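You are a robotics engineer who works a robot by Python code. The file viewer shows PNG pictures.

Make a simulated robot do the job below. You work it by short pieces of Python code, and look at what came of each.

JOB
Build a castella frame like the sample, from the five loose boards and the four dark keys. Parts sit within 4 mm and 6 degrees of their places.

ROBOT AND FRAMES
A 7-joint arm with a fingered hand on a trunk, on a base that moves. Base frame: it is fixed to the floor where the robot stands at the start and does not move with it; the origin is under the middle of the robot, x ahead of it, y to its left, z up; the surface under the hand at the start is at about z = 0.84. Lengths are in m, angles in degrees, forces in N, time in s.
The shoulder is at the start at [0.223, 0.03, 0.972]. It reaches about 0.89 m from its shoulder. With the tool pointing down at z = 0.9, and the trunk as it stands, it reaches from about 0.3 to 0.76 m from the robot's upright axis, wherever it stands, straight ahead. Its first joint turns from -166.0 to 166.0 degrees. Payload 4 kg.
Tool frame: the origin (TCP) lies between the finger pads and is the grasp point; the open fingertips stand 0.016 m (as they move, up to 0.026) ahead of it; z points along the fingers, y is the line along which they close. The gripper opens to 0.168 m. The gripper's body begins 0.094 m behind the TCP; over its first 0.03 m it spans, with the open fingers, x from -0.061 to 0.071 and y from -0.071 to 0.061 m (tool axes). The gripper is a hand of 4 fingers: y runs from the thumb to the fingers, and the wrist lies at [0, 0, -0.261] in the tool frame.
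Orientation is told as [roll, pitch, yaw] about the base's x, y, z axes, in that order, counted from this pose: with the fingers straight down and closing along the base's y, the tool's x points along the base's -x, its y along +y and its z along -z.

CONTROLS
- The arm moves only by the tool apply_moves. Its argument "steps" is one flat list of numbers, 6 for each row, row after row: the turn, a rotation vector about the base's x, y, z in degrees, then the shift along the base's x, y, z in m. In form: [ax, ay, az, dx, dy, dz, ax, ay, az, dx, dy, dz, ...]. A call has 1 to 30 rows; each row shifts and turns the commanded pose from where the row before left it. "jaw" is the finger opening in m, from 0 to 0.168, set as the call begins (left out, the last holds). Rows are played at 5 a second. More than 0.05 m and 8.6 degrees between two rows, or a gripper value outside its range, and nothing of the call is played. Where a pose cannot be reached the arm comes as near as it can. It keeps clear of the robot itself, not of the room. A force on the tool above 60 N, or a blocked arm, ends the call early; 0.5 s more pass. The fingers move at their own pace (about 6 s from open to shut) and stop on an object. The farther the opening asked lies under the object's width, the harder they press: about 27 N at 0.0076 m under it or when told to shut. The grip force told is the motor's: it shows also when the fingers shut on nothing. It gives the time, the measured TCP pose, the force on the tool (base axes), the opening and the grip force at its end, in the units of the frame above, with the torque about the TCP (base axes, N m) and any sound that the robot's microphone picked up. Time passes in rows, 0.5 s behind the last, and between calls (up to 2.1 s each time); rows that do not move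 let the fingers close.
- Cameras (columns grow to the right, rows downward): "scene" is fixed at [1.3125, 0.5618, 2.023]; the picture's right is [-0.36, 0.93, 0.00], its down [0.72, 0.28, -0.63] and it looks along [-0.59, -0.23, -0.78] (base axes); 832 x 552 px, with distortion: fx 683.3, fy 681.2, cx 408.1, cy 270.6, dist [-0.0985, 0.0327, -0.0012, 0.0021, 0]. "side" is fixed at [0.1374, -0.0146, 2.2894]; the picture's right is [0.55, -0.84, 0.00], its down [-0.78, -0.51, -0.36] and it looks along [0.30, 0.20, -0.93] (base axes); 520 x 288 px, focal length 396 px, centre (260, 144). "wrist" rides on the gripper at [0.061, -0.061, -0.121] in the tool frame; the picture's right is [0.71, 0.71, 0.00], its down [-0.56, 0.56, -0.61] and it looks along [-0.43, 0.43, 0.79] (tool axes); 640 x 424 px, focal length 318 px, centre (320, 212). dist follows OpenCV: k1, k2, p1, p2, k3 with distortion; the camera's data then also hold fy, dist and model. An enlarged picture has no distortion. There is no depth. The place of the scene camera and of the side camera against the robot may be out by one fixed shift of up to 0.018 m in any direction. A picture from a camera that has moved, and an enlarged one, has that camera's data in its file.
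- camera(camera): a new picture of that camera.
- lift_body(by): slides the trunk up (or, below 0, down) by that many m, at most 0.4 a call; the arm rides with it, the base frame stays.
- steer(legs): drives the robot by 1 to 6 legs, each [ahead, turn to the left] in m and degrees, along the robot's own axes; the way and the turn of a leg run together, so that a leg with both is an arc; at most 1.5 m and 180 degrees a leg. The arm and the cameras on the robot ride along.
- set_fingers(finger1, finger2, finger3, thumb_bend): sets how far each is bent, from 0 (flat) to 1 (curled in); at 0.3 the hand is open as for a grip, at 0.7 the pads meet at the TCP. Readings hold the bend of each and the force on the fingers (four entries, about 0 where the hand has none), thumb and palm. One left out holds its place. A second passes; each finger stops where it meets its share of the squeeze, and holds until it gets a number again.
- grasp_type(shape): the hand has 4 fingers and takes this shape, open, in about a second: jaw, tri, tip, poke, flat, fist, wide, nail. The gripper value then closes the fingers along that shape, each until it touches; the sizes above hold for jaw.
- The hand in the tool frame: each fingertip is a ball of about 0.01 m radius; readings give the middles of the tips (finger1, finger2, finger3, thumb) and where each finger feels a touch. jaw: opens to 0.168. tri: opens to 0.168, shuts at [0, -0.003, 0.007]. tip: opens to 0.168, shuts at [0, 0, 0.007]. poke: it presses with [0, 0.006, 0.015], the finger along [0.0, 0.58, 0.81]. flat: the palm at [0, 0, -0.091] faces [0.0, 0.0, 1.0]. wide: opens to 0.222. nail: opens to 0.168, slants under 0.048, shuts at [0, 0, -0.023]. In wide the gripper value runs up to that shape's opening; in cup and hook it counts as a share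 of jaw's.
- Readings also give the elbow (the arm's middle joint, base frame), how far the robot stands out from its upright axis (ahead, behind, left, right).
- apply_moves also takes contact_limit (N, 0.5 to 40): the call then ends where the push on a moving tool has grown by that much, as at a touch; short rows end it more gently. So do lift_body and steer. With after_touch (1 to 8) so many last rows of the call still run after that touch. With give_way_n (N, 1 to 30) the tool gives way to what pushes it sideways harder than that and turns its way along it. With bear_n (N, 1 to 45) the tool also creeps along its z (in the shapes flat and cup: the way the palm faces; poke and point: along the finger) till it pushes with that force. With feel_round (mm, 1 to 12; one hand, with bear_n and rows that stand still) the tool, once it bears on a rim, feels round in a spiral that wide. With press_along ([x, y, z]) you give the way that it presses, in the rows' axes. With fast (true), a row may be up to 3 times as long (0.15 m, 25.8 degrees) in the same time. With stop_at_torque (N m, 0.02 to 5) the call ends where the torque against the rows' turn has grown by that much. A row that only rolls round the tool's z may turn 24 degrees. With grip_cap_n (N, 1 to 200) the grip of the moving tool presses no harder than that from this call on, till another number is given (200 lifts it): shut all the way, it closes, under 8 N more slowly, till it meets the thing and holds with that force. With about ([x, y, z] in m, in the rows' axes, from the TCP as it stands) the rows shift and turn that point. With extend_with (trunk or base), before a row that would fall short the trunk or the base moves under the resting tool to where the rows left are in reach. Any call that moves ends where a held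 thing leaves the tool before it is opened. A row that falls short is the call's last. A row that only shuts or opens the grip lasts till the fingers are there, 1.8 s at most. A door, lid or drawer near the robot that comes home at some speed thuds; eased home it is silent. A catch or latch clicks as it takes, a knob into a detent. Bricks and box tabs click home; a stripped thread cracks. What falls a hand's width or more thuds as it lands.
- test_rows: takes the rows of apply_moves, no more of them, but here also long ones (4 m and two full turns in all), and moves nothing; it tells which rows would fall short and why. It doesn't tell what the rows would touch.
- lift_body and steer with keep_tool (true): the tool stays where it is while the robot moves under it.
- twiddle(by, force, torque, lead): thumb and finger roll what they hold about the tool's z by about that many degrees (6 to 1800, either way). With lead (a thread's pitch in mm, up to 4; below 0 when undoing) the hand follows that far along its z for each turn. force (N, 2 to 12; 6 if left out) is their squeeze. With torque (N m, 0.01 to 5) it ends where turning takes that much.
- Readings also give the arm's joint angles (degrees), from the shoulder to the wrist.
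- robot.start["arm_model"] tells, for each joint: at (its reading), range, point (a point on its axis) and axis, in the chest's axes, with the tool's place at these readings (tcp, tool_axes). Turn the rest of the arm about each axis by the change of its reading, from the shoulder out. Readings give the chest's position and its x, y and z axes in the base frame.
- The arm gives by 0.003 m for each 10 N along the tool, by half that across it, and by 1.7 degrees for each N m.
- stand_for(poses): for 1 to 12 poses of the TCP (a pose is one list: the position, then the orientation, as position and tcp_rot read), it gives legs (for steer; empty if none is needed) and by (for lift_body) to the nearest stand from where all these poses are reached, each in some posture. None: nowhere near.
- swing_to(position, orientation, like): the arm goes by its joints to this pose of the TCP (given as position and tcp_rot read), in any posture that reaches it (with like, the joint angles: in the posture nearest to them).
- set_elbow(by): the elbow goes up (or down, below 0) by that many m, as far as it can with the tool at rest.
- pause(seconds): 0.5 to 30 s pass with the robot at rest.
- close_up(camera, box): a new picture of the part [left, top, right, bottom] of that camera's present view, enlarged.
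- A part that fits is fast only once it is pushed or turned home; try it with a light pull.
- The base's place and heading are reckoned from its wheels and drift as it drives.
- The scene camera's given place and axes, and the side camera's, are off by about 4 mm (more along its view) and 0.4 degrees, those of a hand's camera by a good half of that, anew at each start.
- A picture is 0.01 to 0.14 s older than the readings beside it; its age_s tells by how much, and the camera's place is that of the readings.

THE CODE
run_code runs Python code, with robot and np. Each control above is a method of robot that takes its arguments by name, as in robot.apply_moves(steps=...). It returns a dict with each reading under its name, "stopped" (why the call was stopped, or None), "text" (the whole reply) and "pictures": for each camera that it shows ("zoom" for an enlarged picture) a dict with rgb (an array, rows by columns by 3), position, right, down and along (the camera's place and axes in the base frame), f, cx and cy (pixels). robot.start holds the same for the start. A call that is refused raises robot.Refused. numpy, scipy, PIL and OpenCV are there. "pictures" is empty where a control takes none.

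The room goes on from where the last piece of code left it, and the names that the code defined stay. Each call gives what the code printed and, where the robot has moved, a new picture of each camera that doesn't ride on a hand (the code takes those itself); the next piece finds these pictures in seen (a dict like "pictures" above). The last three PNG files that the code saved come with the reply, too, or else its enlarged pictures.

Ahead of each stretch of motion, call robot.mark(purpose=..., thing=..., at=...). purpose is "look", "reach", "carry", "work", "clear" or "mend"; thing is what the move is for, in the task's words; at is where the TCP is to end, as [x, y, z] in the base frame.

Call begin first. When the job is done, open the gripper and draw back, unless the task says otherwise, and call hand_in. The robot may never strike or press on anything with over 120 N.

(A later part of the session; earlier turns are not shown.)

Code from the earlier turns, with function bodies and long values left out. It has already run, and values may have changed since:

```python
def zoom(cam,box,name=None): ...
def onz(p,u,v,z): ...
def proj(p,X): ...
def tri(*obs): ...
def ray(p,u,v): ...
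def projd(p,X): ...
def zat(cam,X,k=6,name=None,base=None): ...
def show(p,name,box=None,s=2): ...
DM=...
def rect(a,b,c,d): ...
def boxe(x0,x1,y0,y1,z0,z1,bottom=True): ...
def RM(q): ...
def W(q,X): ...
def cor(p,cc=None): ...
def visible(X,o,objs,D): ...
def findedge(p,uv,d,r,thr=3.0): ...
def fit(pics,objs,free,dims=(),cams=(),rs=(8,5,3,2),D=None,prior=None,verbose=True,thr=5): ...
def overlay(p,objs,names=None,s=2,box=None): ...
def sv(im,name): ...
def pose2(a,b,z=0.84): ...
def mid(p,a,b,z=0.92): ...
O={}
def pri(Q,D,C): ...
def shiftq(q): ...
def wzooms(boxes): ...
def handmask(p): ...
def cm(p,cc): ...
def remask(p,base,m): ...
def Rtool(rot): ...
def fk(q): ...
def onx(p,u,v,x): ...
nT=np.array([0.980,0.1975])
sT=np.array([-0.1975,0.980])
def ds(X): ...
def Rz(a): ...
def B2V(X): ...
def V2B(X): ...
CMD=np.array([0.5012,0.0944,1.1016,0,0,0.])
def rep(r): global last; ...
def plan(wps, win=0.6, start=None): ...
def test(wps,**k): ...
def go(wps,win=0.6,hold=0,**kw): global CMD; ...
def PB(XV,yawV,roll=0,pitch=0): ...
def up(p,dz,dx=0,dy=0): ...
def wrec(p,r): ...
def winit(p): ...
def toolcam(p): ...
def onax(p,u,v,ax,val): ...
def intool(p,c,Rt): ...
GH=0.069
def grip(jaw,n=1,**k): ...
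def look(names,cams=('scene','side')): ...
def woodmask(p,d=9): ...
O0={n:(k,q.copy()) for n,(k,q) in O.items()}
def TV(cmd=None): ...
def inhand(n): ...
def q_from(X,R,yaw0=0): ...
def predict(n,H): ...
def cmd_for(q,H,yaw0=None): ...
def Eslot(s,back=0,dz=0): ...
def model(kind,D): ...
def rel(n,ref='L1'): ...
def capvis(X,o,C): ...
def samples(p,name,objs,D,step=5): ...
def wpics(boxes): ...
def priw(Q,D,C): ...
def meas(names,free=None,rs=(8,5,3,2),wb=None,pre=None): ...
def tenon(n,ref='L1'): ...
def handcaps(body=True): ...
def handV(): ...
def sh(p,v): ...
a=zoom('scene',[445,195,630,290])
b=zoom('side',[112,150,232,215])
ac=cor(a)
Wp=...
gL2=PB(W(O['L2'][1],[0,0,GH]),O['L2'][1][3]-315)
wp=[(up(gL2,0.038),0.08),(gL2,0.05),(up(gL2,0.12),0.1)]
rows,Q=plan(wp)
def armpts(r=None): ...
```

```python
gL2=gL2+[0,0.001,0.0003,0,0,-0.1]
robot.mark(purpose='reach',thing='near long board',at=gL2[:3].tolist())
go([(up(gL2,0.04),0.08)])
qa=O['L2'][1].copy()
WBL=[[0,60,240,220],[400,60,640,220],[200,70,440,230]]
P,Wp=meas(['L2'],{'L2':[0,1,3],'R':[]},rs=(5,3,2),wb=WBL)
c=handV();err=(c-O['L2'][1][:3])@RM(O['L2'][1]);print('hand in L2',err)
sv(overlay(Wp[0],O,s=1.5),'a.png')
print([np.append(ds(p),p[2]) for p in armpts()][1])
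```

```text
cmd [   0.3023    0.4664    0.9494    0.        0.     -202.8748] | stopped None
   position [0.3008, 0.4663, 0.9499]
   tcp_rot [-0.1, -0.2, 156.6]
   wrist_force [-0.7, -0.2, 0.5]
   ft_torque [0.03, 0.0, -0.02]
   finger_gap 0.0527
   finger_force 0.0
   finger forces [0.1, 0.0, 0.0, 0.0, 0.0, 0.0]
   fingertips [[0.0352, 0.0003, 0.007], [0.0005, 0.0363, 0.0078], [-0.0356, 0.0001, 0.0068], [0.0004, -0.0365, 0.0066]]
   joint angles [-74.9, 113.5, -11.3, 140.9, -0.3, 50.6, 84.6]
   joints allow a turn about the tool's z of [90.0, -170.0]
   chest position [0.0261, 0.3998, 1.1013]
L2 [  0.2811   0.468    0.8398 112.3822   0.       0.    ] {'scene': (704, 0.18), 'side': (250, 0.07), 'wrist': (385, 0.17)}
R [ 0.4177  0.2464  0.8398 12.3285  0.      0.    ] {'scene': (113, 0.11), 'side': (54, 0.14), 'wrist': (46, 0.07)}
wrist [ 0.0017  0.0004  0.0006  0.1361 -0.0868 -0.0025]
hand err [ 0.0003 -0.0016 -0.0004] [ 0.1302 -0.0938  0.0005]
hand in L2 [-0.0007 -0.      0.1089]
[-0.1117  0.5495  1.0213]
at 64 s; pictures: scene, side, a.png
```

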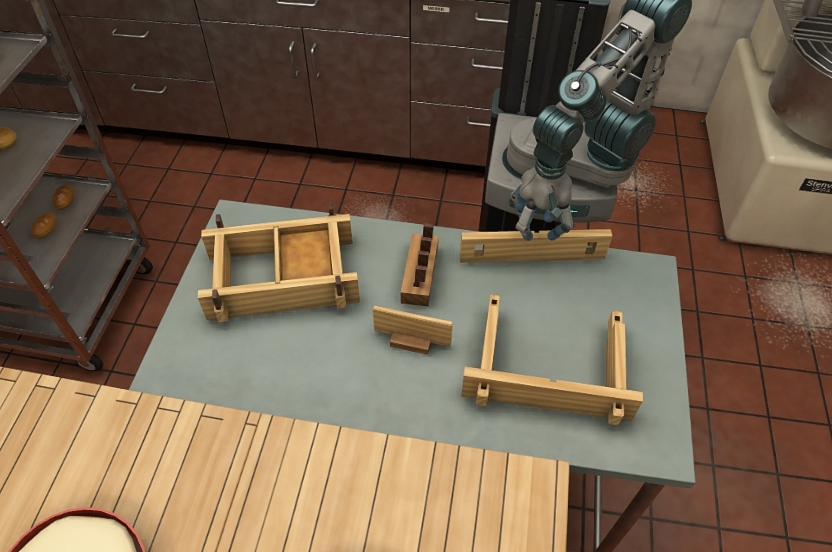

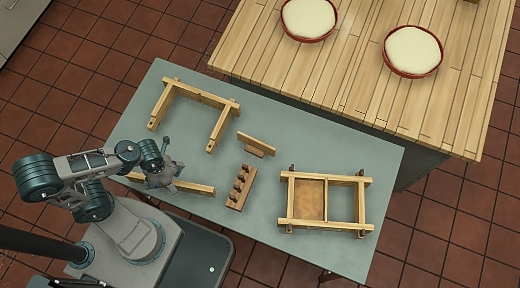

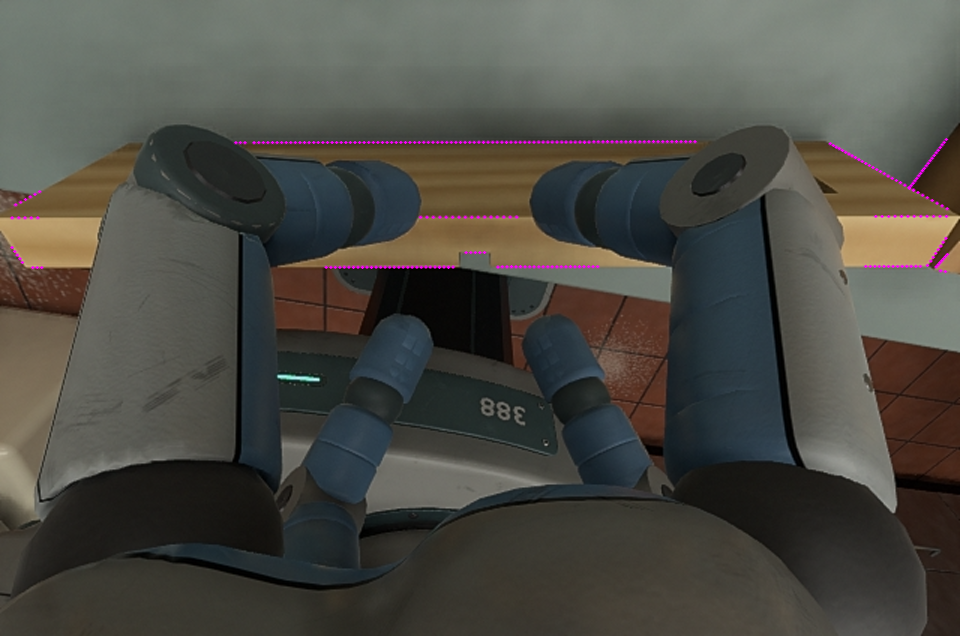

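```python
gL2=gL2+[-0.0002,0.0006,0,0,0,0.05]
go([(gL2,0.05)])
grip(0.0,grip_cap_n=22)
P,Wp=meas(['L2'],{'L2':[0,1,2,3,4,5],'R':[]},rs=(5,3,2),wb=WBL)
c=handV();HL2=inhand('L2');print(HL2)
HL2=((O['L2'][1][:3]-c)@TV()[1],HL2[1]);print(HL2[0])
def Lslot(back=0,dz=0,dx=0):
    L=O['L1'][1].copy();L[4:]=0;L[2]=DM['zt']
    x=np.mean([((W(O[n][1],[-0.1,0,0.04])-L[:3])@RM(L))[0] for n in ('E1','E2')])
    return np.array([*W(L,[x+dx,0.1697+back,dz]),L[3]+180,0,0])
preL=cmd_for(Lslot(0.054,0.0025),HL2,-34);print(preL,ds(B2V(preL[:3])))
def dsP(d,s,dz,rot): 
    X=np.array([0.31,0])@nT*nT+d*nT+s*sT
    return np.array([*V2B([X[0],X[1],0])[:2],gL2[2]+dz,0,0,gL2[5]+rot])
print(dsP(0.064,0.403,0,0),gL2)
wp=[(up(gL2,0.02,0.002),0.06),(dsP(0.17,0.42,0.10,0),0.17),(dsP(0.24,0.44,0.125,12),0.17,42),(dsP(0.315,0.45,0.125,80),0.15,42),(dsP(0.29,0.45,0.125,115),0.15,42),(up(preL,0.122),0.15,42),(up(preL,0.015),0.11),(preL,0.05)]
rows,Q=plan(wp);print(len(rows));test(wp)
```

```text
cmd [   0.3021    0.467     0.9094    0.        0.     -202.8248] | stopped None
   position [0.2994, 0.4676, 0.9097]
   tcp_rot [0.0, -0.2, 156.6]
   wrist_force [-0.2, 0.3, 0.0]
   ft_torque [0.02, -0.01, 0.03]
   finger_gap 0.0527
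   finger_force 0.1
   finger forces [0.0, 0.1, 0.0, 0.1, 0.1, 0.0]
   fingertips [[0.0352, 0.0003, 0.007], [0.0005, 0.0363, 0.0078], [-0.0356, 0.0001, 0.0068], [0.0004, -0.0365, 0.0066]]
   joint angles [-81.7, 117.9, -1.2, 140.4, -0.2, 40.9, 86.7]
   joints allow a turn about the tool's z of [80.0, -120.0]
   chest position [0.0264, 0.3998, 1.1009]
cmd [   0.3021    0.467     0.9094    0.        0.     -202.8248] | stopped None
   position [0.3003, 0.4665, 0.9096]
   tcp_rot [0.0, -0.3, 156.6]
   wrist_force [0.0, 0.8, 1.2]
   mean force [0.17, -0.08, 0.06]
   ft_torque [0.02, 0.02, -0.01]
   finger_gap 0.0318
   finger_force 21.7
   finger forces [19.5, 19.5, 20.5, 0.0, 20.5, 0.0]
   fingertips [[0.0232, -0.0001, 0.0067], [-0.0001, 0.0225, 0.0064], [-0.0233, 0.0, 0.0055], [0.0, -0.0227, 0.0054]]
   touch [[0.0184, 0.0043, 0.0049], [0.0041, 0.0181, 0.0055], [-0.0188, -0.0037, 0.0064], [-0.0042, -0.0184, 0.0054]]
   joint angles [-81.7, 117.8, -1.1, 140.5, -0.1, 40.8, 86.8]
   joints allow a turn about the tool's z of [80.0, -120.0]
   chest position [0.0264, 0.3998, 1.1009]
L2 [  0.2812   0.4685   0.8406 112.3272  -0.3404  -0.2245] {'scene': (659, 0.13), 'side': (217, 0.07), 'wrist': (429, 0.09)}
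R [ 0.4177  0.2464  0.8398 12.3285  0.      0.    ] {'scene': (113, 0.11), 'side': (54, 0.13)}
wrist [ 0.0021 -0.0012  0.0006 -0.113  -0.1827  0.0336]
hand err [ 0.0009 -0.0015 -0.0011] [ 0.0853  0.1571 -0.087 ]
(array([-0.0007,  0.0008, -0.0685]), array([[ 0.707 ,  0.7072,  0.0014],
       [-0.7072,  0.707 ,  0.007 ],
       [ 0.0039, -0.0059,  1.    ]]))
[ 0.0007 -0.0001 -0.0675]
[  0.4355   0.5423   0.91     0.3994  -0.082  -34.3214] [0.2096 0.4526]
[   0.3021    0.465     0.9094    0.        0.     -202.8248] [   0.3021    0.467     0.9094    0.        0.     -202.8248]
36
36 every row is in reach
at 68 s; pictures: scene, side, 366_zoom.png, 367_zoom.png, 368_zoom.png
```

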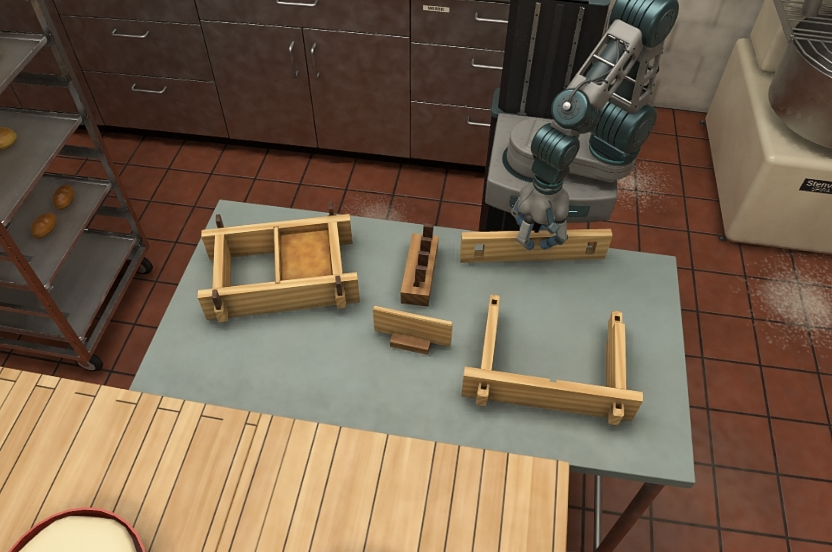

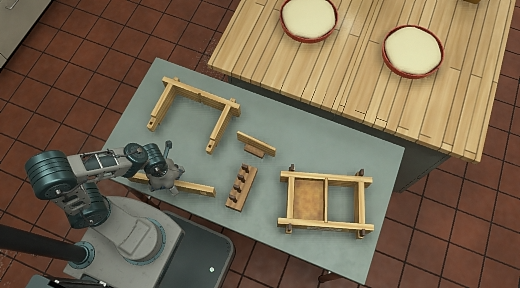

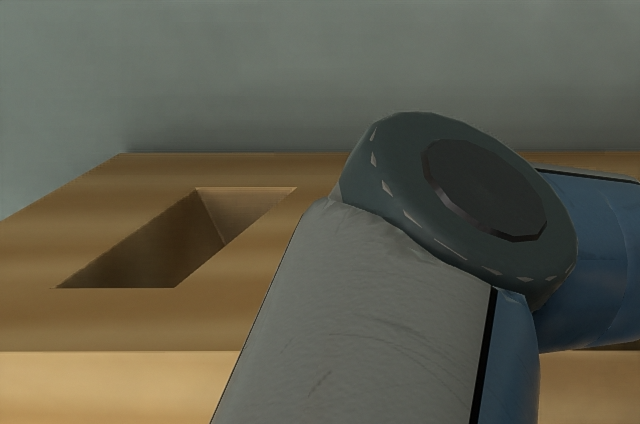

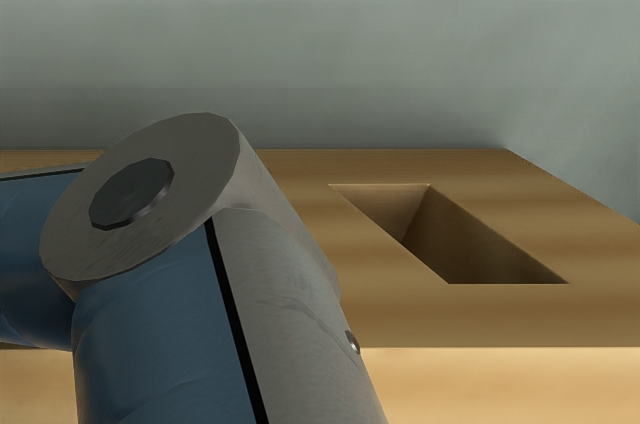

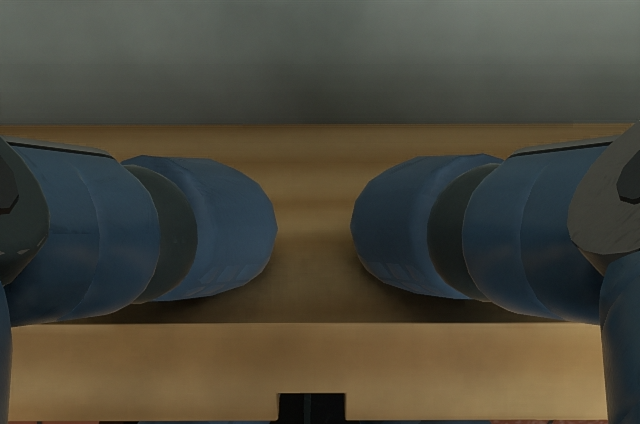

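```python
robot.mark(purpose='carry',thing='near long board',at=preL[:3].tolist())
go(wp[:6]+[(up(preL,0.09),0.1)])
predict('L2',HL2)
P,Wp=meas(['L2','E1','E2','L1'],{'L2':[0,1,2,3,4,5],'E1':[0,1,3],'E2':[0,1,3],'L1':[0,1,3]},rs=(12,8,4,2));print(rel('L2'));tenon('E1');tenon('E2')
sv(overlay(P[0],O,s=1.2),'a.png')
```

```text
cmd [  0.4355   0.5423   1.       0.3994  -0.082  -34.3214] | stopped None
   position [0.434, 0.5423, 1.0012]
   tcp_rot [0.0, 0.0, -34.4]
   wrist_force [-0.9, -0.1, -1.7]
   ft_torque [0.01, -0.01, 0.0]
   finger_gap 0.0322
   finger_force 21.9
   finger forces [19.9, 19.6, 20.3, 0.0, 20.2, 0.0]
   fingertips [[0.0232, -0.0001, 0.0067], [-0.0001, 0.0225, 0.0064], [-0.0233, 0.0, 0.0055], [0.0, -0.0227, 0.0054]]
   touch [[0.0181, 0.0042, 0.006], [0.0047, 0.0187, 0.006], [-0.0195, -0.004, 0.0055], [-0.0035, -0.0176, 0.0048]]
   joint angles [-68.0, 83.0, 1.7, 115.9, 0.0, 62.3, -60.9]
   joints allow a turn about the tool's z of [230.0, -110.0]
   chest position [0.0265, 0.3998, 1.1013]
L2 [  0.4143   0.544    0.932  -78.8252  -0.609   -0.023 ] {'scene': (921, 0.09), 'side': (448, 0.05)}
E1 [ 0.5748  0.4484  0.84   10.7059  0.0136  0.0163] {'scene': (581, 0.14), 'side': (447, 0.14)}
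E2 [ 0.5273  0.6937  0.8399 10.8769  0.0159  0.0302] {'scene': (803, 0.2), 'side': (98, 0.15)}
L1 [  0.6347   0.5868   0.8397 100.8299   0.0232   0.    ] {'scene': (1470, 0.11), 'side': (966, 0.05)}
[  -0.0006    0.2245    0.0921 -179.6551   -0.5858   -0.0231]
rel [ -0.1247   0.0848   0.0003 -90.1239   0.0136  -0.0069]
[[-0.125  -0.0352  0.0403]
 [-0.1244  0.2048  0.0402]]
rel [  0.1252   0.0853   0.0002 -89.953    0.0159   0.007 ]
[[ 0.1253 -0.0347  0.0402]
 [ 0.1251  0.2053  0.0402]]
at 75 s; pictures: scene, side, a.png
```

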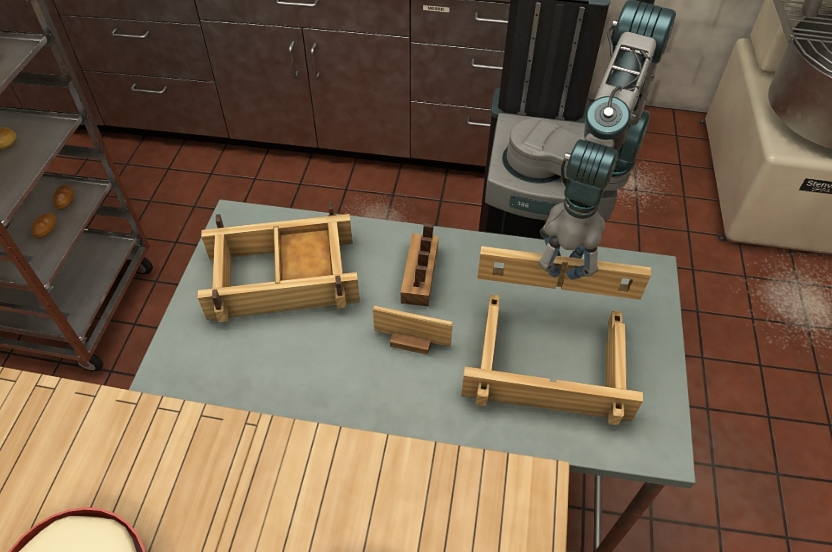

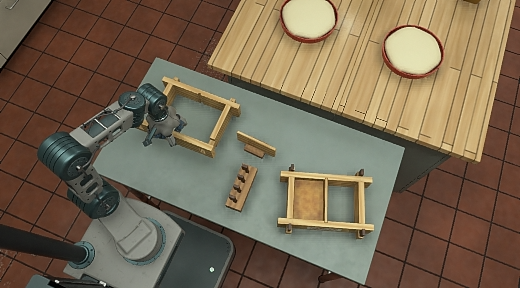

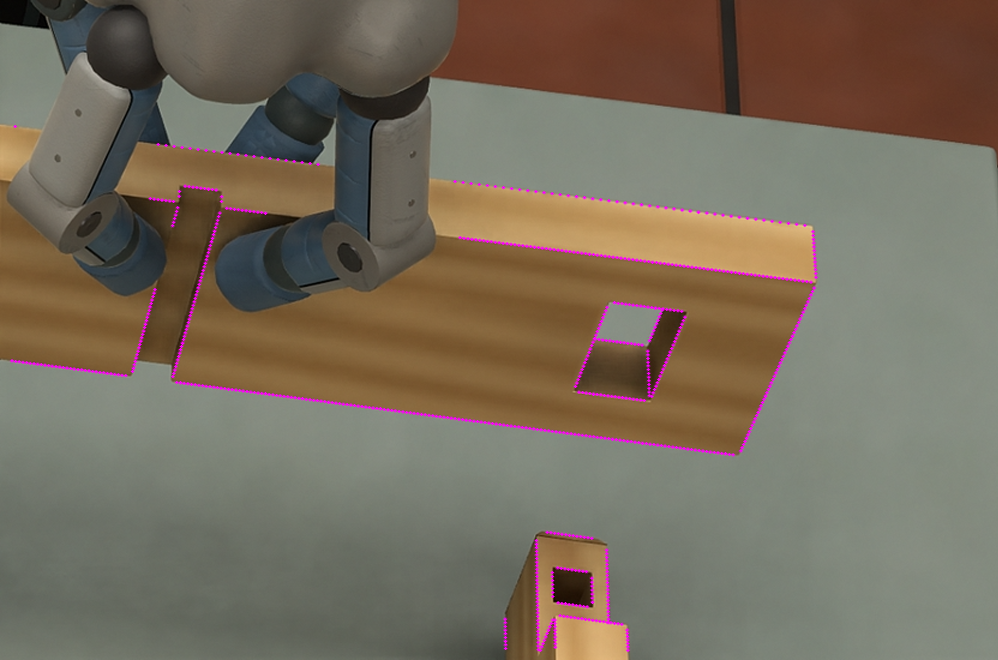

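```python
HL2=inhand('L2')
go([(cmd_for(Lslot(0.054,0.015),HL2),0.09),(cmd_for(Lslot(0.053,0.003),HL2),0.04),(cmd_for(Lslot(0.048,0.001),HL2),0.02)],win=0.4)
def chkL():
    global P,Wp
    predict('L2',HL2)
    P,Wp=meas(['L2','E1','E2','L1'],{'L2':[0,1,2,3,4,5],'E1':[0,1,3],'E2':[0,1,3],'L1':[0,1,3,4]},rs=(8,4,2,2));print(rel('L2'))
    for n in ('E1','E2'): print(n,'tip in L2',(W(O[n][1],[-0.12,0,0.04])-O['L2'][1][:3])@RM(O['L2'][1]),'in L1',rel(n)[:4])
chkL()
sv(overlay(P[0],O,s=1.2),'a.png');sv(overlay(P[2],O,s=1.2),'b.png')
```

```text
cmd [  0.4413   0.5443   0.9089   0.8487  -0.4937 -34.6684] | stopped None
   position [0.4401, 0.5449, 0.908]
   tcp_rot [0.7, -0.5, -34.9]
   wrist_force [0.1, 0.6, -2.0]
   ft_torque [-0.05, -0.01, 0.03]
   finger_gap 0.0319
   finger_force 22.3
   finger forces [19.8, 19.7, 19.9, 0.0, 19.9, 0.1]
   fingertips [[0.0232, -0.0001, 0.0067], [-0.0001, 0.0225, 0.0064], [-0.0233, 0.0, 0.0055], [0.0, -0.0227, 0.0054]]
   touch [[0.018, 0.004, 0.0064], [0.0033, 0.0182, 0.0064], [-0.0188, -0.0041, 0.0059], [-0.0043, -0.0186, 0.005]]
   joint angles [-72.1, 87.2, 14.4, 120.4, -0.5, 44.4, -60.3]
   joints allow a turn about the tool's z of [230.0, -110.0]
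   chest position [0.0259, 0.3992, 1.1015]
L2 [  0.4216   0.5459   0.8398 -79.3641   0.1717   0.0323] {'scene': (1211, 0.14), 'side': (376, 0.07)}
E1 [ 0.5748  0.4484  0.84   10.7002  0.0136  0.0163] {'scene': (657, 0.12), 'side': (459, 0.13)}
E2 [ 0.5273  0.6937  0.8399 10.8567  0.0159  0.0302] {'scene': (900, 0.19), 'side': (124, 0.15)}
L1 [  0.6347   0.5868   0.8397 100.8306   0.0225   0.    ] {'scene': (1471, 0.11), 'side': (975, 0.05)}
[ -0.0002   0.2169  -0.     179.8053   0.1942   0.0323]
E1 tip in L2 [0.1242 0.0126 0.0403] in L1 [ -0.1247   0.0848   0.0003 -90.1305]
E2 tip in L2 [-0.1253  0.0113  0.0401] in L1 [  0.1252   0.0853   0.0002 -89.9739]
at 77 s; pictures: scene, side, a.png, b.png
```

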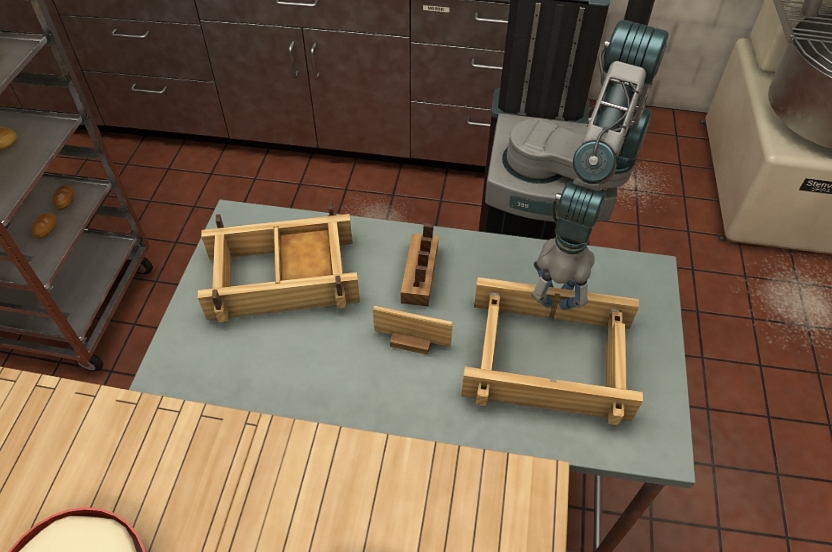

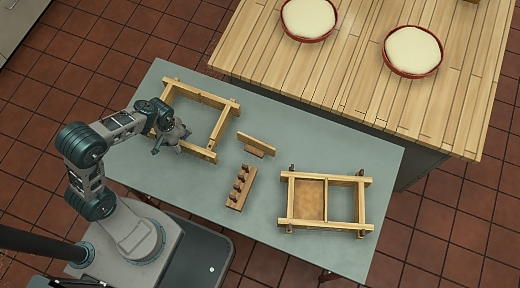

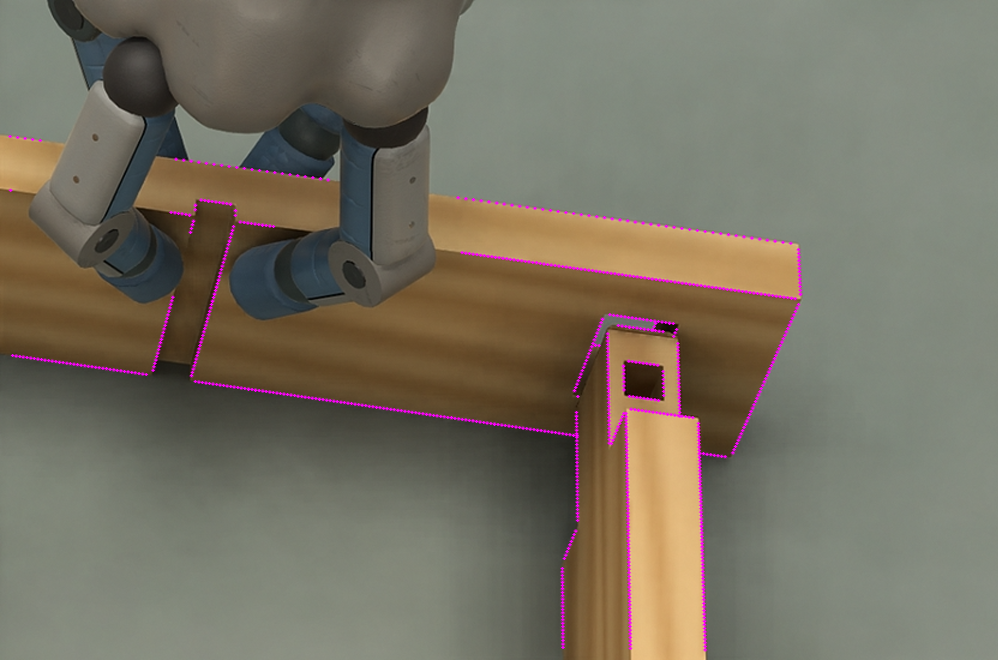

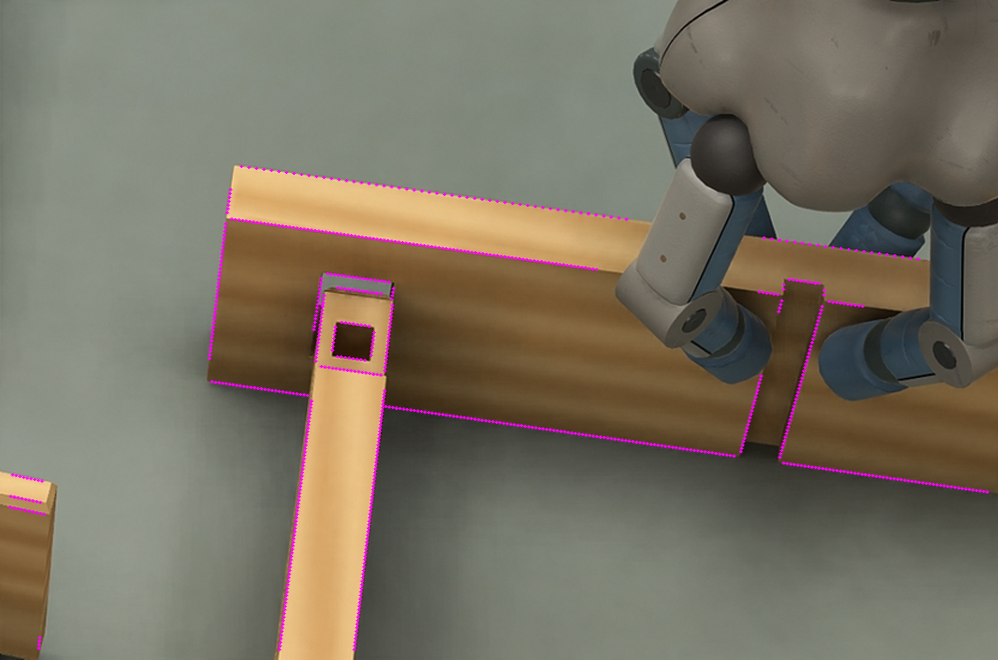

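```python
HL2=inhand('L2')
robot.mark(purpose='work',thing='near long board onto both tenons',at=cmd_for(Lslot(),HL2)[:3].tolist())
go([(cmd_for(Lslot(0.0445,0.0002),HL2),0.006),(cmd_for(Lslot(0.028,0.0002),HL2),0.02)],win=0.4)
chkL()
sv(overlay(P[0],O,s=1),'a.png')
```

```text
cmd [  0.4602   0.5484   0.9091   0.7043  -0.3955 -34.4726] | stopped None
   position [0.4604, 0.548, 0.9098]
   tcp_rot [0.5, -0.3, -34.7]
   wrist_force [-0.7, 0.3, -3.4]
   ft_torque [-0.05, 0.08, 0.07]
   finger_gap 0.0319
   finger_force 21.7
   finger forces [21.9, 20.0, 20.7, 0.0, 19.3, 0.0]
   fingertips [[0.0232, -0.0001, 0.0067], [-0.0001, 0.0225, 0.0064], [-0.0233, 0.0, 0.0055], [0.0, -0.0227, 0.0054]]
   touch [[0.018, 0.0041, 0.0061], [0.0037, 0.0187, 0.0054], [-0.0194, -0.0046, 0.0063], [-0.0035, -0.0187, 0.0053]]
   joint angles [-70.2, 84.0, 16.8, 116.7, -0.4, 45.8, -59.3]
   joints allow a turn about the tool's z of [230.0, -110.0]
   chest position [0.0258, 0.3993, 1.1015]
L2 [  0.4403   0.5509   0.8404 -78.8947  -0.0841   0.1106] {'scene': (1289, 0.1), 'side': (397, 0.07)}
E1 [ 0.5773  0.4491  0.84   10.4812  0.0136  0.0163] {'scene': (623, 0.13), 'side': (444, 0.13)}
E2 [ 0.527   0.6938  0.8399 10.5217  0.0159  0.0302] {'scene': (645, 0.2), 'side': (31, 0.19)}
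L1 [  0.6369   0.5868   0.8397 100.6414   0.2298   0.    ] {'scene': (257, 0.52), 'side': (371, 0.9)}
[   0.001     0.1999   -0.0001 -179.5356    0.1457    0.1087]
E1 tip in L2 [ 0.1249 -0.0052  0.0399] in L1 [ -0.1244   0.084   -0.0001 -90.1602]
E2 tip in L2 [-0.1248 -0.0075  0.0394] in L1 [  0.1254   0.0883  -0.0002 -90.1197]
at 79 s; pictures: scene, side, a.png
```

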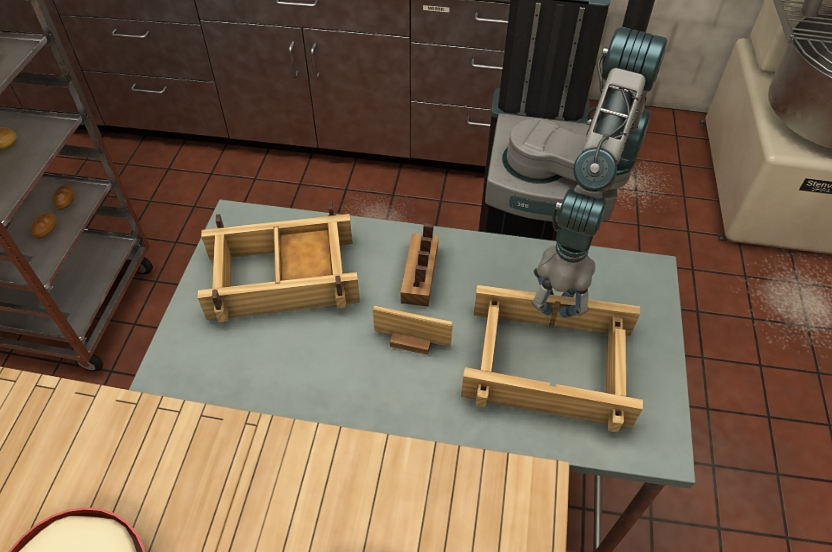

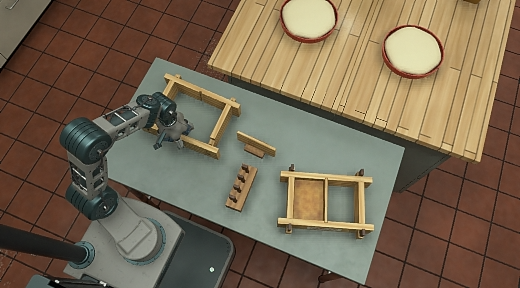

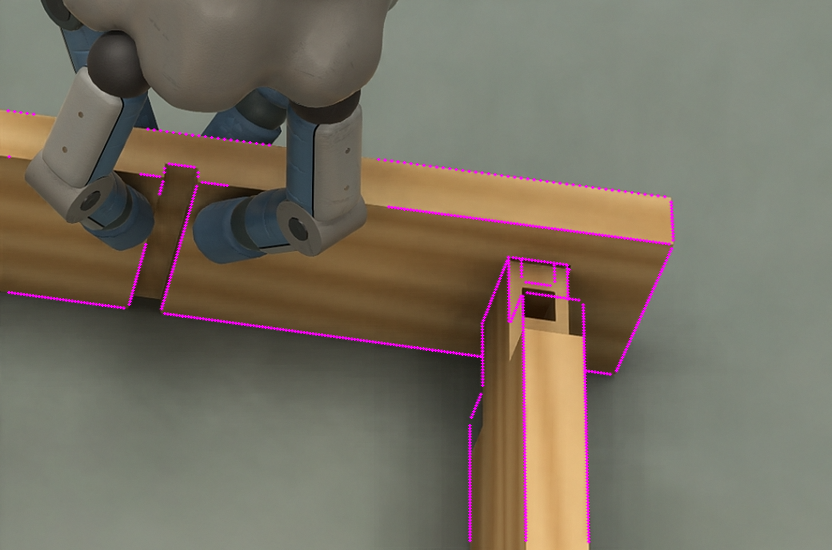

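```python
def score(P,n):
    s=0
    for p in P:
        I,Tt,uv,d=samples(p,n,O,DM,step=6)
        if len(I)<2: continue
        e,nn,ok,g=findedge(p,uv,d,2,5)
        s+=(ok*np.minimum(g,25)*np.exp(-0.5*(np.linalg.norm(e-uv,axis=1)/1.5)**2)).sum()
    return s
def scan(P,n,fn,vals):
    q0=O[n][1].copy();S=[]
    for v in vals:
        O[n]=(O[n][0],fn(q0.copy(),v));S.append(score(P,n))
    v=vals[int(np.argmax(S))];O[n]=(O[n][0],fn(q0.copy(),v));print('scan',n,v);return v
def along(q,v): q[:3]=W(q,[v,0,0]);return q
scan(P,'E2',along,np.arange(0,0.022,0.001));scan(P,'E1',along,np.arange(-0.003,0.006,0.001))
O['L1']=('L',pose2(W(O['E1'][1],[0.0852,0,0]),W(O['E2'][1],[0.0852,0,0]),DM['zt']))
def chk(free=None,rs=(8,4,2,2)):
    global P,Wp
    P,Wp=meas(['L2','E1','E2','L1'],free or {'L2':[0,1,2,3,4,5],'E1':[0,1,2,3,4,5],'E2':[0,1,2,3,4,5],'L1':[0,1,3,4]},rs=rs);print('L2 in L1',rel('L2'))
    for n in ('E1','E2'): print(n,'tip in L2',(W(O[n][1],[-0.12,0,0.04])-O['L2'][1][:3])@RM(O['L2'][1]),rel(n,'L2')[3],'in L1',rel(n)[:4])
chk()
sv(overlay(P[0],O,s=1.5),'a.png');sv(overlay(P[2],O,s=1.5),'b.png');sv(overlay(P[14],O,s=1.2),'c.png')
```

```text
scan E2 0.015
scan E1 0.0
L2 [  0.4403   0.5509   0.8404 -78.8989  -0.081    0.1228] {'scene': (1244, 0.19), 'side': (389, 0.07)}
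E1 [ 0.5774  0.4491  0.8399 10.4719  0.0155 -0.043 ] {'scene': (625, 0.15), 'side': (443, 0.13)}
E2 [ 0.5415  0.6965  0.8398 10.5253  0.0001  0.0375] {'scene': (902, 0.14), 'side': (95, 0.11)}
L1 [ 0.6432  0.5883  0.8398 98.2535  0.1517  0.    ] {'scene': (1486, 0.1), 'side': (984, 0.1)}
L2 in L1 [  -0.0079    0.2061    0.     -177.1521    0.0706    0.1153]
E1 tip in L2 [ 0.1249 -0.0052  0.0396] 89.37089781393989 in L1 [ -0.1283   0.0851  -0.0002 -87.7816]
E2 tip in L2 [-0.1247  0.0073  0.0393] 89.42419246776909 in L1 [  0.1217   0.0851  -0.0002 -87.7282]
at 79 s; pictures: a.png, b.png, c.png
```

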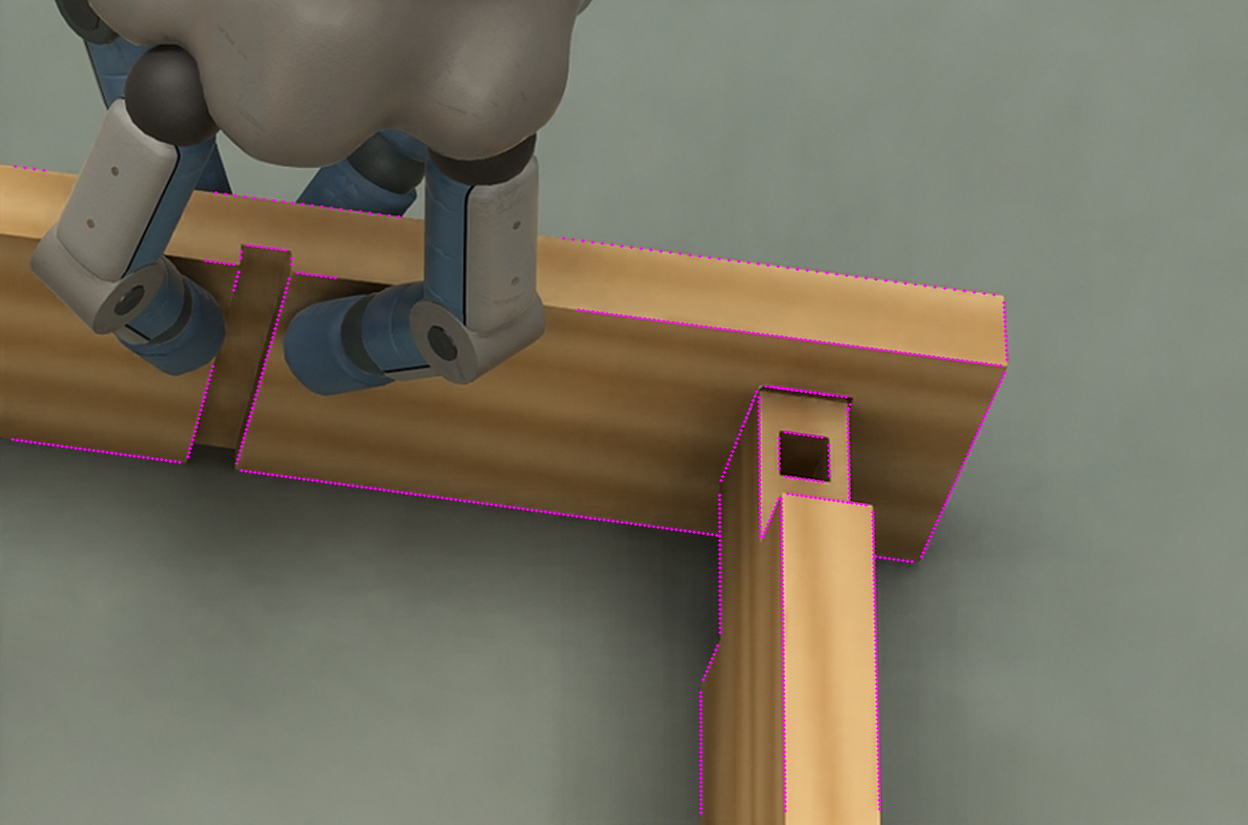

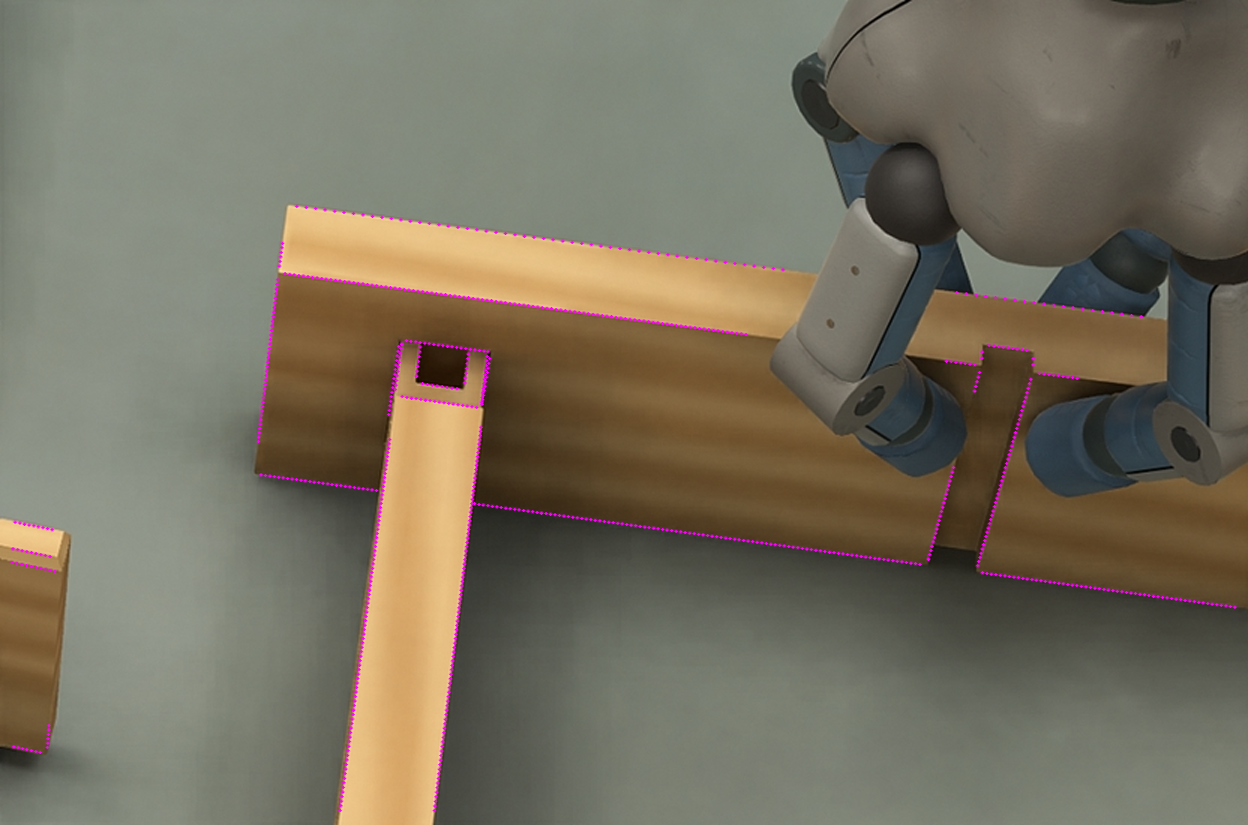

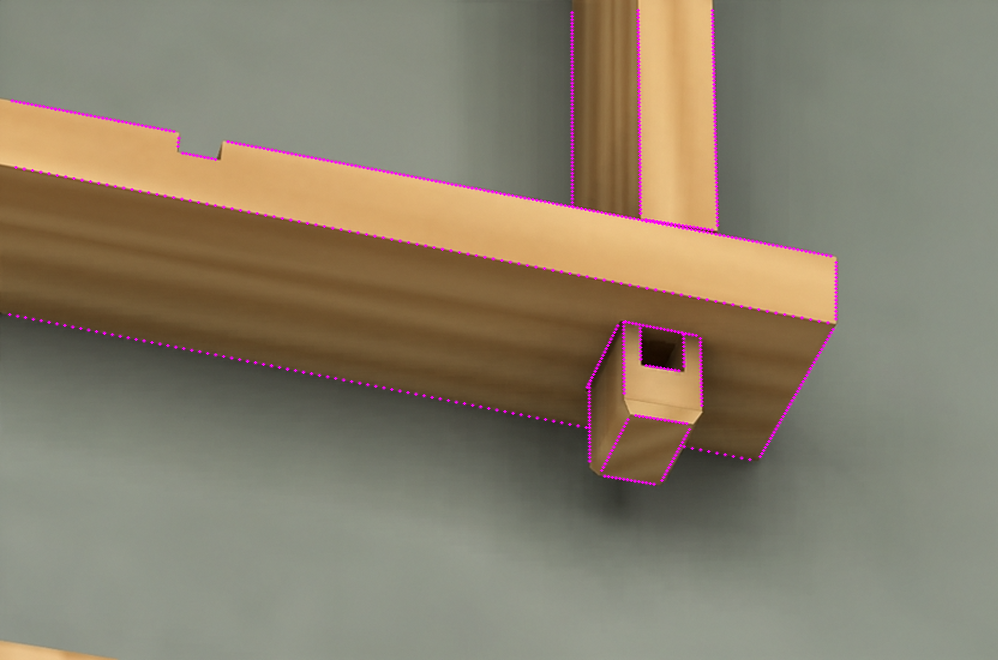

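```python
HL2=inhand('L2')
def L2adv(adv,dz,dyaw=0):
    ya=(O['E1'][1][3]+O['E2'][1][3])/2;e=Rz(ya)[:,0];t=Rz(ya)[:,1]
    m=(O['E1'][1][:3]+O['E2'][1][:3])/2;X=O['L2'][1][:3].copy();X+=t*((m-X)@t)+e*adv;X[2]=DM['zt']+dz
    return np.array([*X,ya-90+dyaw,0,0])
robot.mark(purpose='mend',thing='near long board, caught on the left tenon',at=cmd_for(L2adv(0.008,-0.0004),HL2)[:3].tolist())
q=O['L2'][1].copy();q[2]=DM['zt']-0.0004;q[4:]=0
go([(cmd_for(q,HL2),0.003),(cmd_for(L2adv(0.002,-0.0004,-0.1),HL2),0.005,2),(cmd_for(L2adv(0.008,-0.0004,-0.1),HL2),0.012)],win=0.4,hold=2)
predict('L2',HL2);chk()
sv(overlay(P[0],O,s=1.2),'a.png')
```

```text
cmd [  0.468    0.5498   0.9081   0.6757  -0.5398 -35.1749] | stopped None
   position [0.4676, 0.5496, 0.9087]
   tcp_rot [0.5, -0.6, -35.3]
   wrist_force [-1.0, 0.3, 0.2]
   mean force [-0.39, -0.07, -0.25]
   ft_torque [-0.04, 0.02, -0.02]
   finger_gap 0.032
   finger_force 21.9
   finger forces [21.8, 20.9, 21.1, 0.1, 20.6, 0.0]
   fingertips [[0.0232, -0.0001, 0.0067], [-0.0001, 0.0225, 0.0064], [-0.0233, 0.0, 0.0055], [0.0, -0.0227, 0.0054]]
   touch [[0.0182, 0.0031, 0.0059], [0.004, 0.0195, 0.005], [-0.0192, -0.0044, 0.0055], [-0.0041, -0.0178, 0.0058]]
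   joint angles [-69.5, 83.0, 17.8, 115.4, -0.3, 46.1, -58.4]
   joints allow a turn about the tool's z of [230.0, -110.0]
   chest position [0.0257, 0.3992, 1.1015]
L2 [  0.4478   0.5518   0.8398 -79.7109   0.1233   0.0073] {'scene': (1284, 0.11), 'side': (390, 0.07)}
E1 [ 0.5776  0.4489  0.8399 10.5704  0.0011 -0.068 ] {'scene': (610, 0.14), 'side': (444, 0.12)}
E2 [ 0.5415  0.6965  0.8397 10.5479  0.0169 -0.0743] {'scene': (889, 0.15), 'side': (81, 0.12)}
L1 [ 0.6433  0.5883  0.8398 98.3024  0.0567  0.    ] {'scene': (1486, 0.1), 'side': (985, 0.12)}
L2 in L1 [  -0.0079    0.1987   -0.0003 -178.0133    0.18      0.0054]
E1 tip in L2 [ 0.125  -0.0107  0.04  ] 90.28127706298994 in L1 [ -0.1284   0.0852  -0.     -87.732 ]
E2 tip in L2 [-0.125  -0.002   0.0397] 90.25882152829803 in L1 [  0.1217   0.0851  -0.0002 -87.7544]
at 82 s; pictures: scene, side, a.png
```

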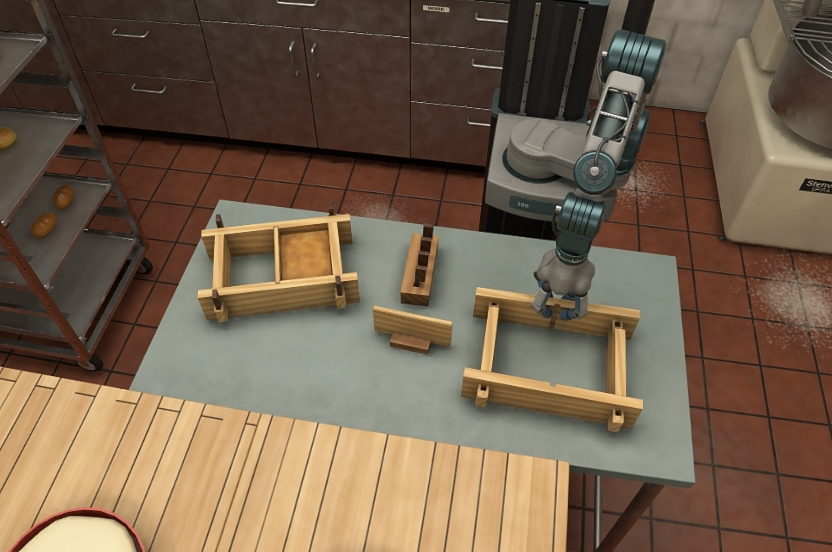

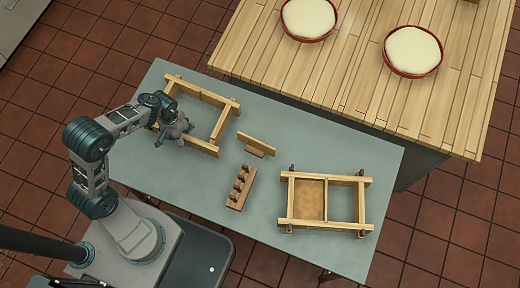

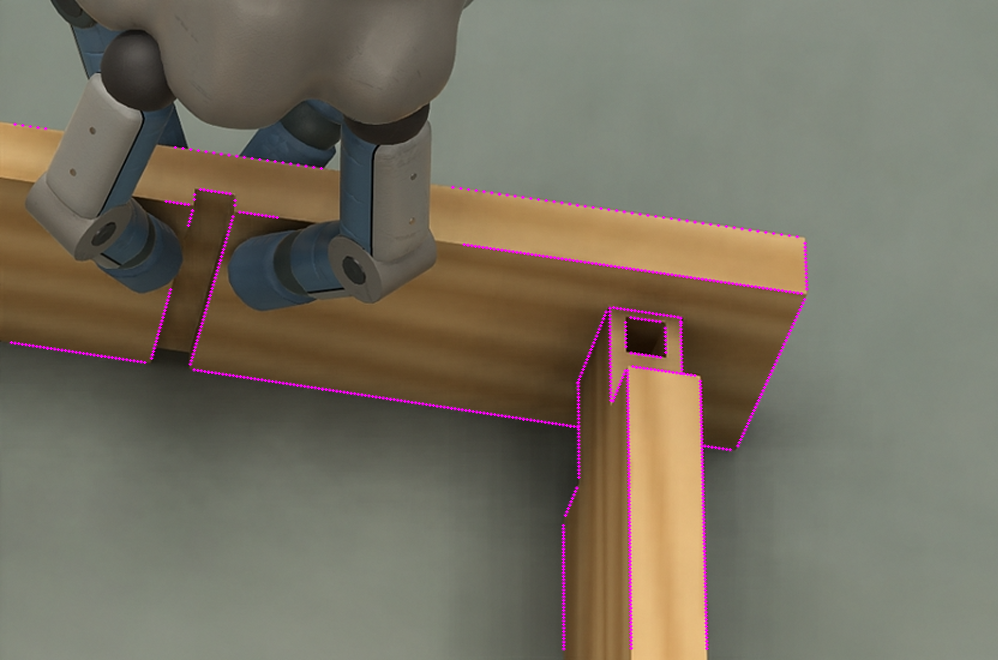

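```python
e=Rz(10.45)[:,0];c0=CMD.copy()
T=sh(c0,0.0357*e+[0,0,-0.0003])
robot.mark(purpose='work',thing='near long board home to the shoulders',at=T[:3].tolist())
go([(sh(c0,0.02*e+[0,0,-0.0002]),0.02),(T,0.012)],win=0.4,contact_limit=12)
O['L2'][1][:3]+=0.0355*e
P=look(['L2','E1','E2','L1']);C=handcaps()
for p_ in P: p_['caps']=C
scan(P,'E2',along,np.arange(0,0.036,0.001));scan(P,'E1',along,np.arange(0,0.036,0.001))
O['L1']=('L',pose2(W(O['E1'][1],[0.085,0,0]),W(O['E2'][1],[0.085,0,0]),DM['zt']))
chk()
f1=zat('scene',W(O['E1'][1],[0,0.125,0.04]),k=3.3);show(f1,'a.png',None,1.5)
f2=zat('side',W(O['E1'][1],[0,0.04,0.04]),k=4);show(f2,'b.png',None,2)
w=robot.camera(camera='wrist')['pictures']['wrist'];show(w,'c.png',None,1.5)
```

```text
cmd [  0.5032   0.5562   0.9078   0.6757  -0.5398 -35.1749] | stopped None
   position [0.5031, 0.5557, 0.9083]
   tcp_rot [0.5, -0.5, -35.3]
   wrist_force [-0.9, 0.3, -1.5]
   ft_torque [-0.02, 0.09, 0.01]
   finger_gap 0.032
   finger_force 21.8
   finger forces [22.3, 21.1, 21.1, 0.0, 20.9, 0.1]
   fingertips [[0.0232, -0.0001, 0.0067], [-0.0001, 0.0225, 0.0064], [-0.0233, 0.0, 0.0055], [0.0, -0.0227, 0.0054]]
   touch [[0.0179, 0.0039, 0.0066], [0.0037, 0.0192, 0.0052], [-0.0192, -0.0035, 0.0052], [-0.0044, -0.0178, 0.0057]]
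   joint angles [-65.8, 77.7, 22.1, 108.8, -0.3, 48.5, -56.9]
   joints allow a turn about the tool's z of [220.0, -110.0]
   chest position [0.0257, 0.3992, 1.1015]
scan E2 0.003
scan E1 0.011
L2 [  0.4828   0.5584   0.84   -79.7397  -0.0593   0.0811] {'scene': (1306, 0.13), 'side': (412, 0.06)}
E1 [ 0.5886  0.4507  0.8402 10.2583  0.0583 -0.0171] {'scene': (629, 0.14), 'side': (463, 0.09)}
E2 [ 0.5443  0.6968  0.839  10.2368 -0.0075 -0.3432] {'scene': (826, 0.15), 'side': (30, 0.16)}
L1 [  0.6497   0.589    0.8398 100.2639   0.048    0.    ] {'scene': (1475, 0.14), 'side': (877, 0.09)}
L2 in L1 [ -0.0003   0.1697   0.0001 179.9965  -0.0113   0.0811]
E1 tip in L2 [ 0.1248 -0.0351  0.0403] 89.99798366271199 in L1 [ -0.1251   0.0847   0.0003 -90.0056]
E2 tip in L2 [-0.1253 -0.0352  0.0381] 89.97697660644918 in L1 [  0.1249   0.0845  -0.0008 -90.0271]
at 85 s; pictures: scene, side, a.png, b.png, c.png
```

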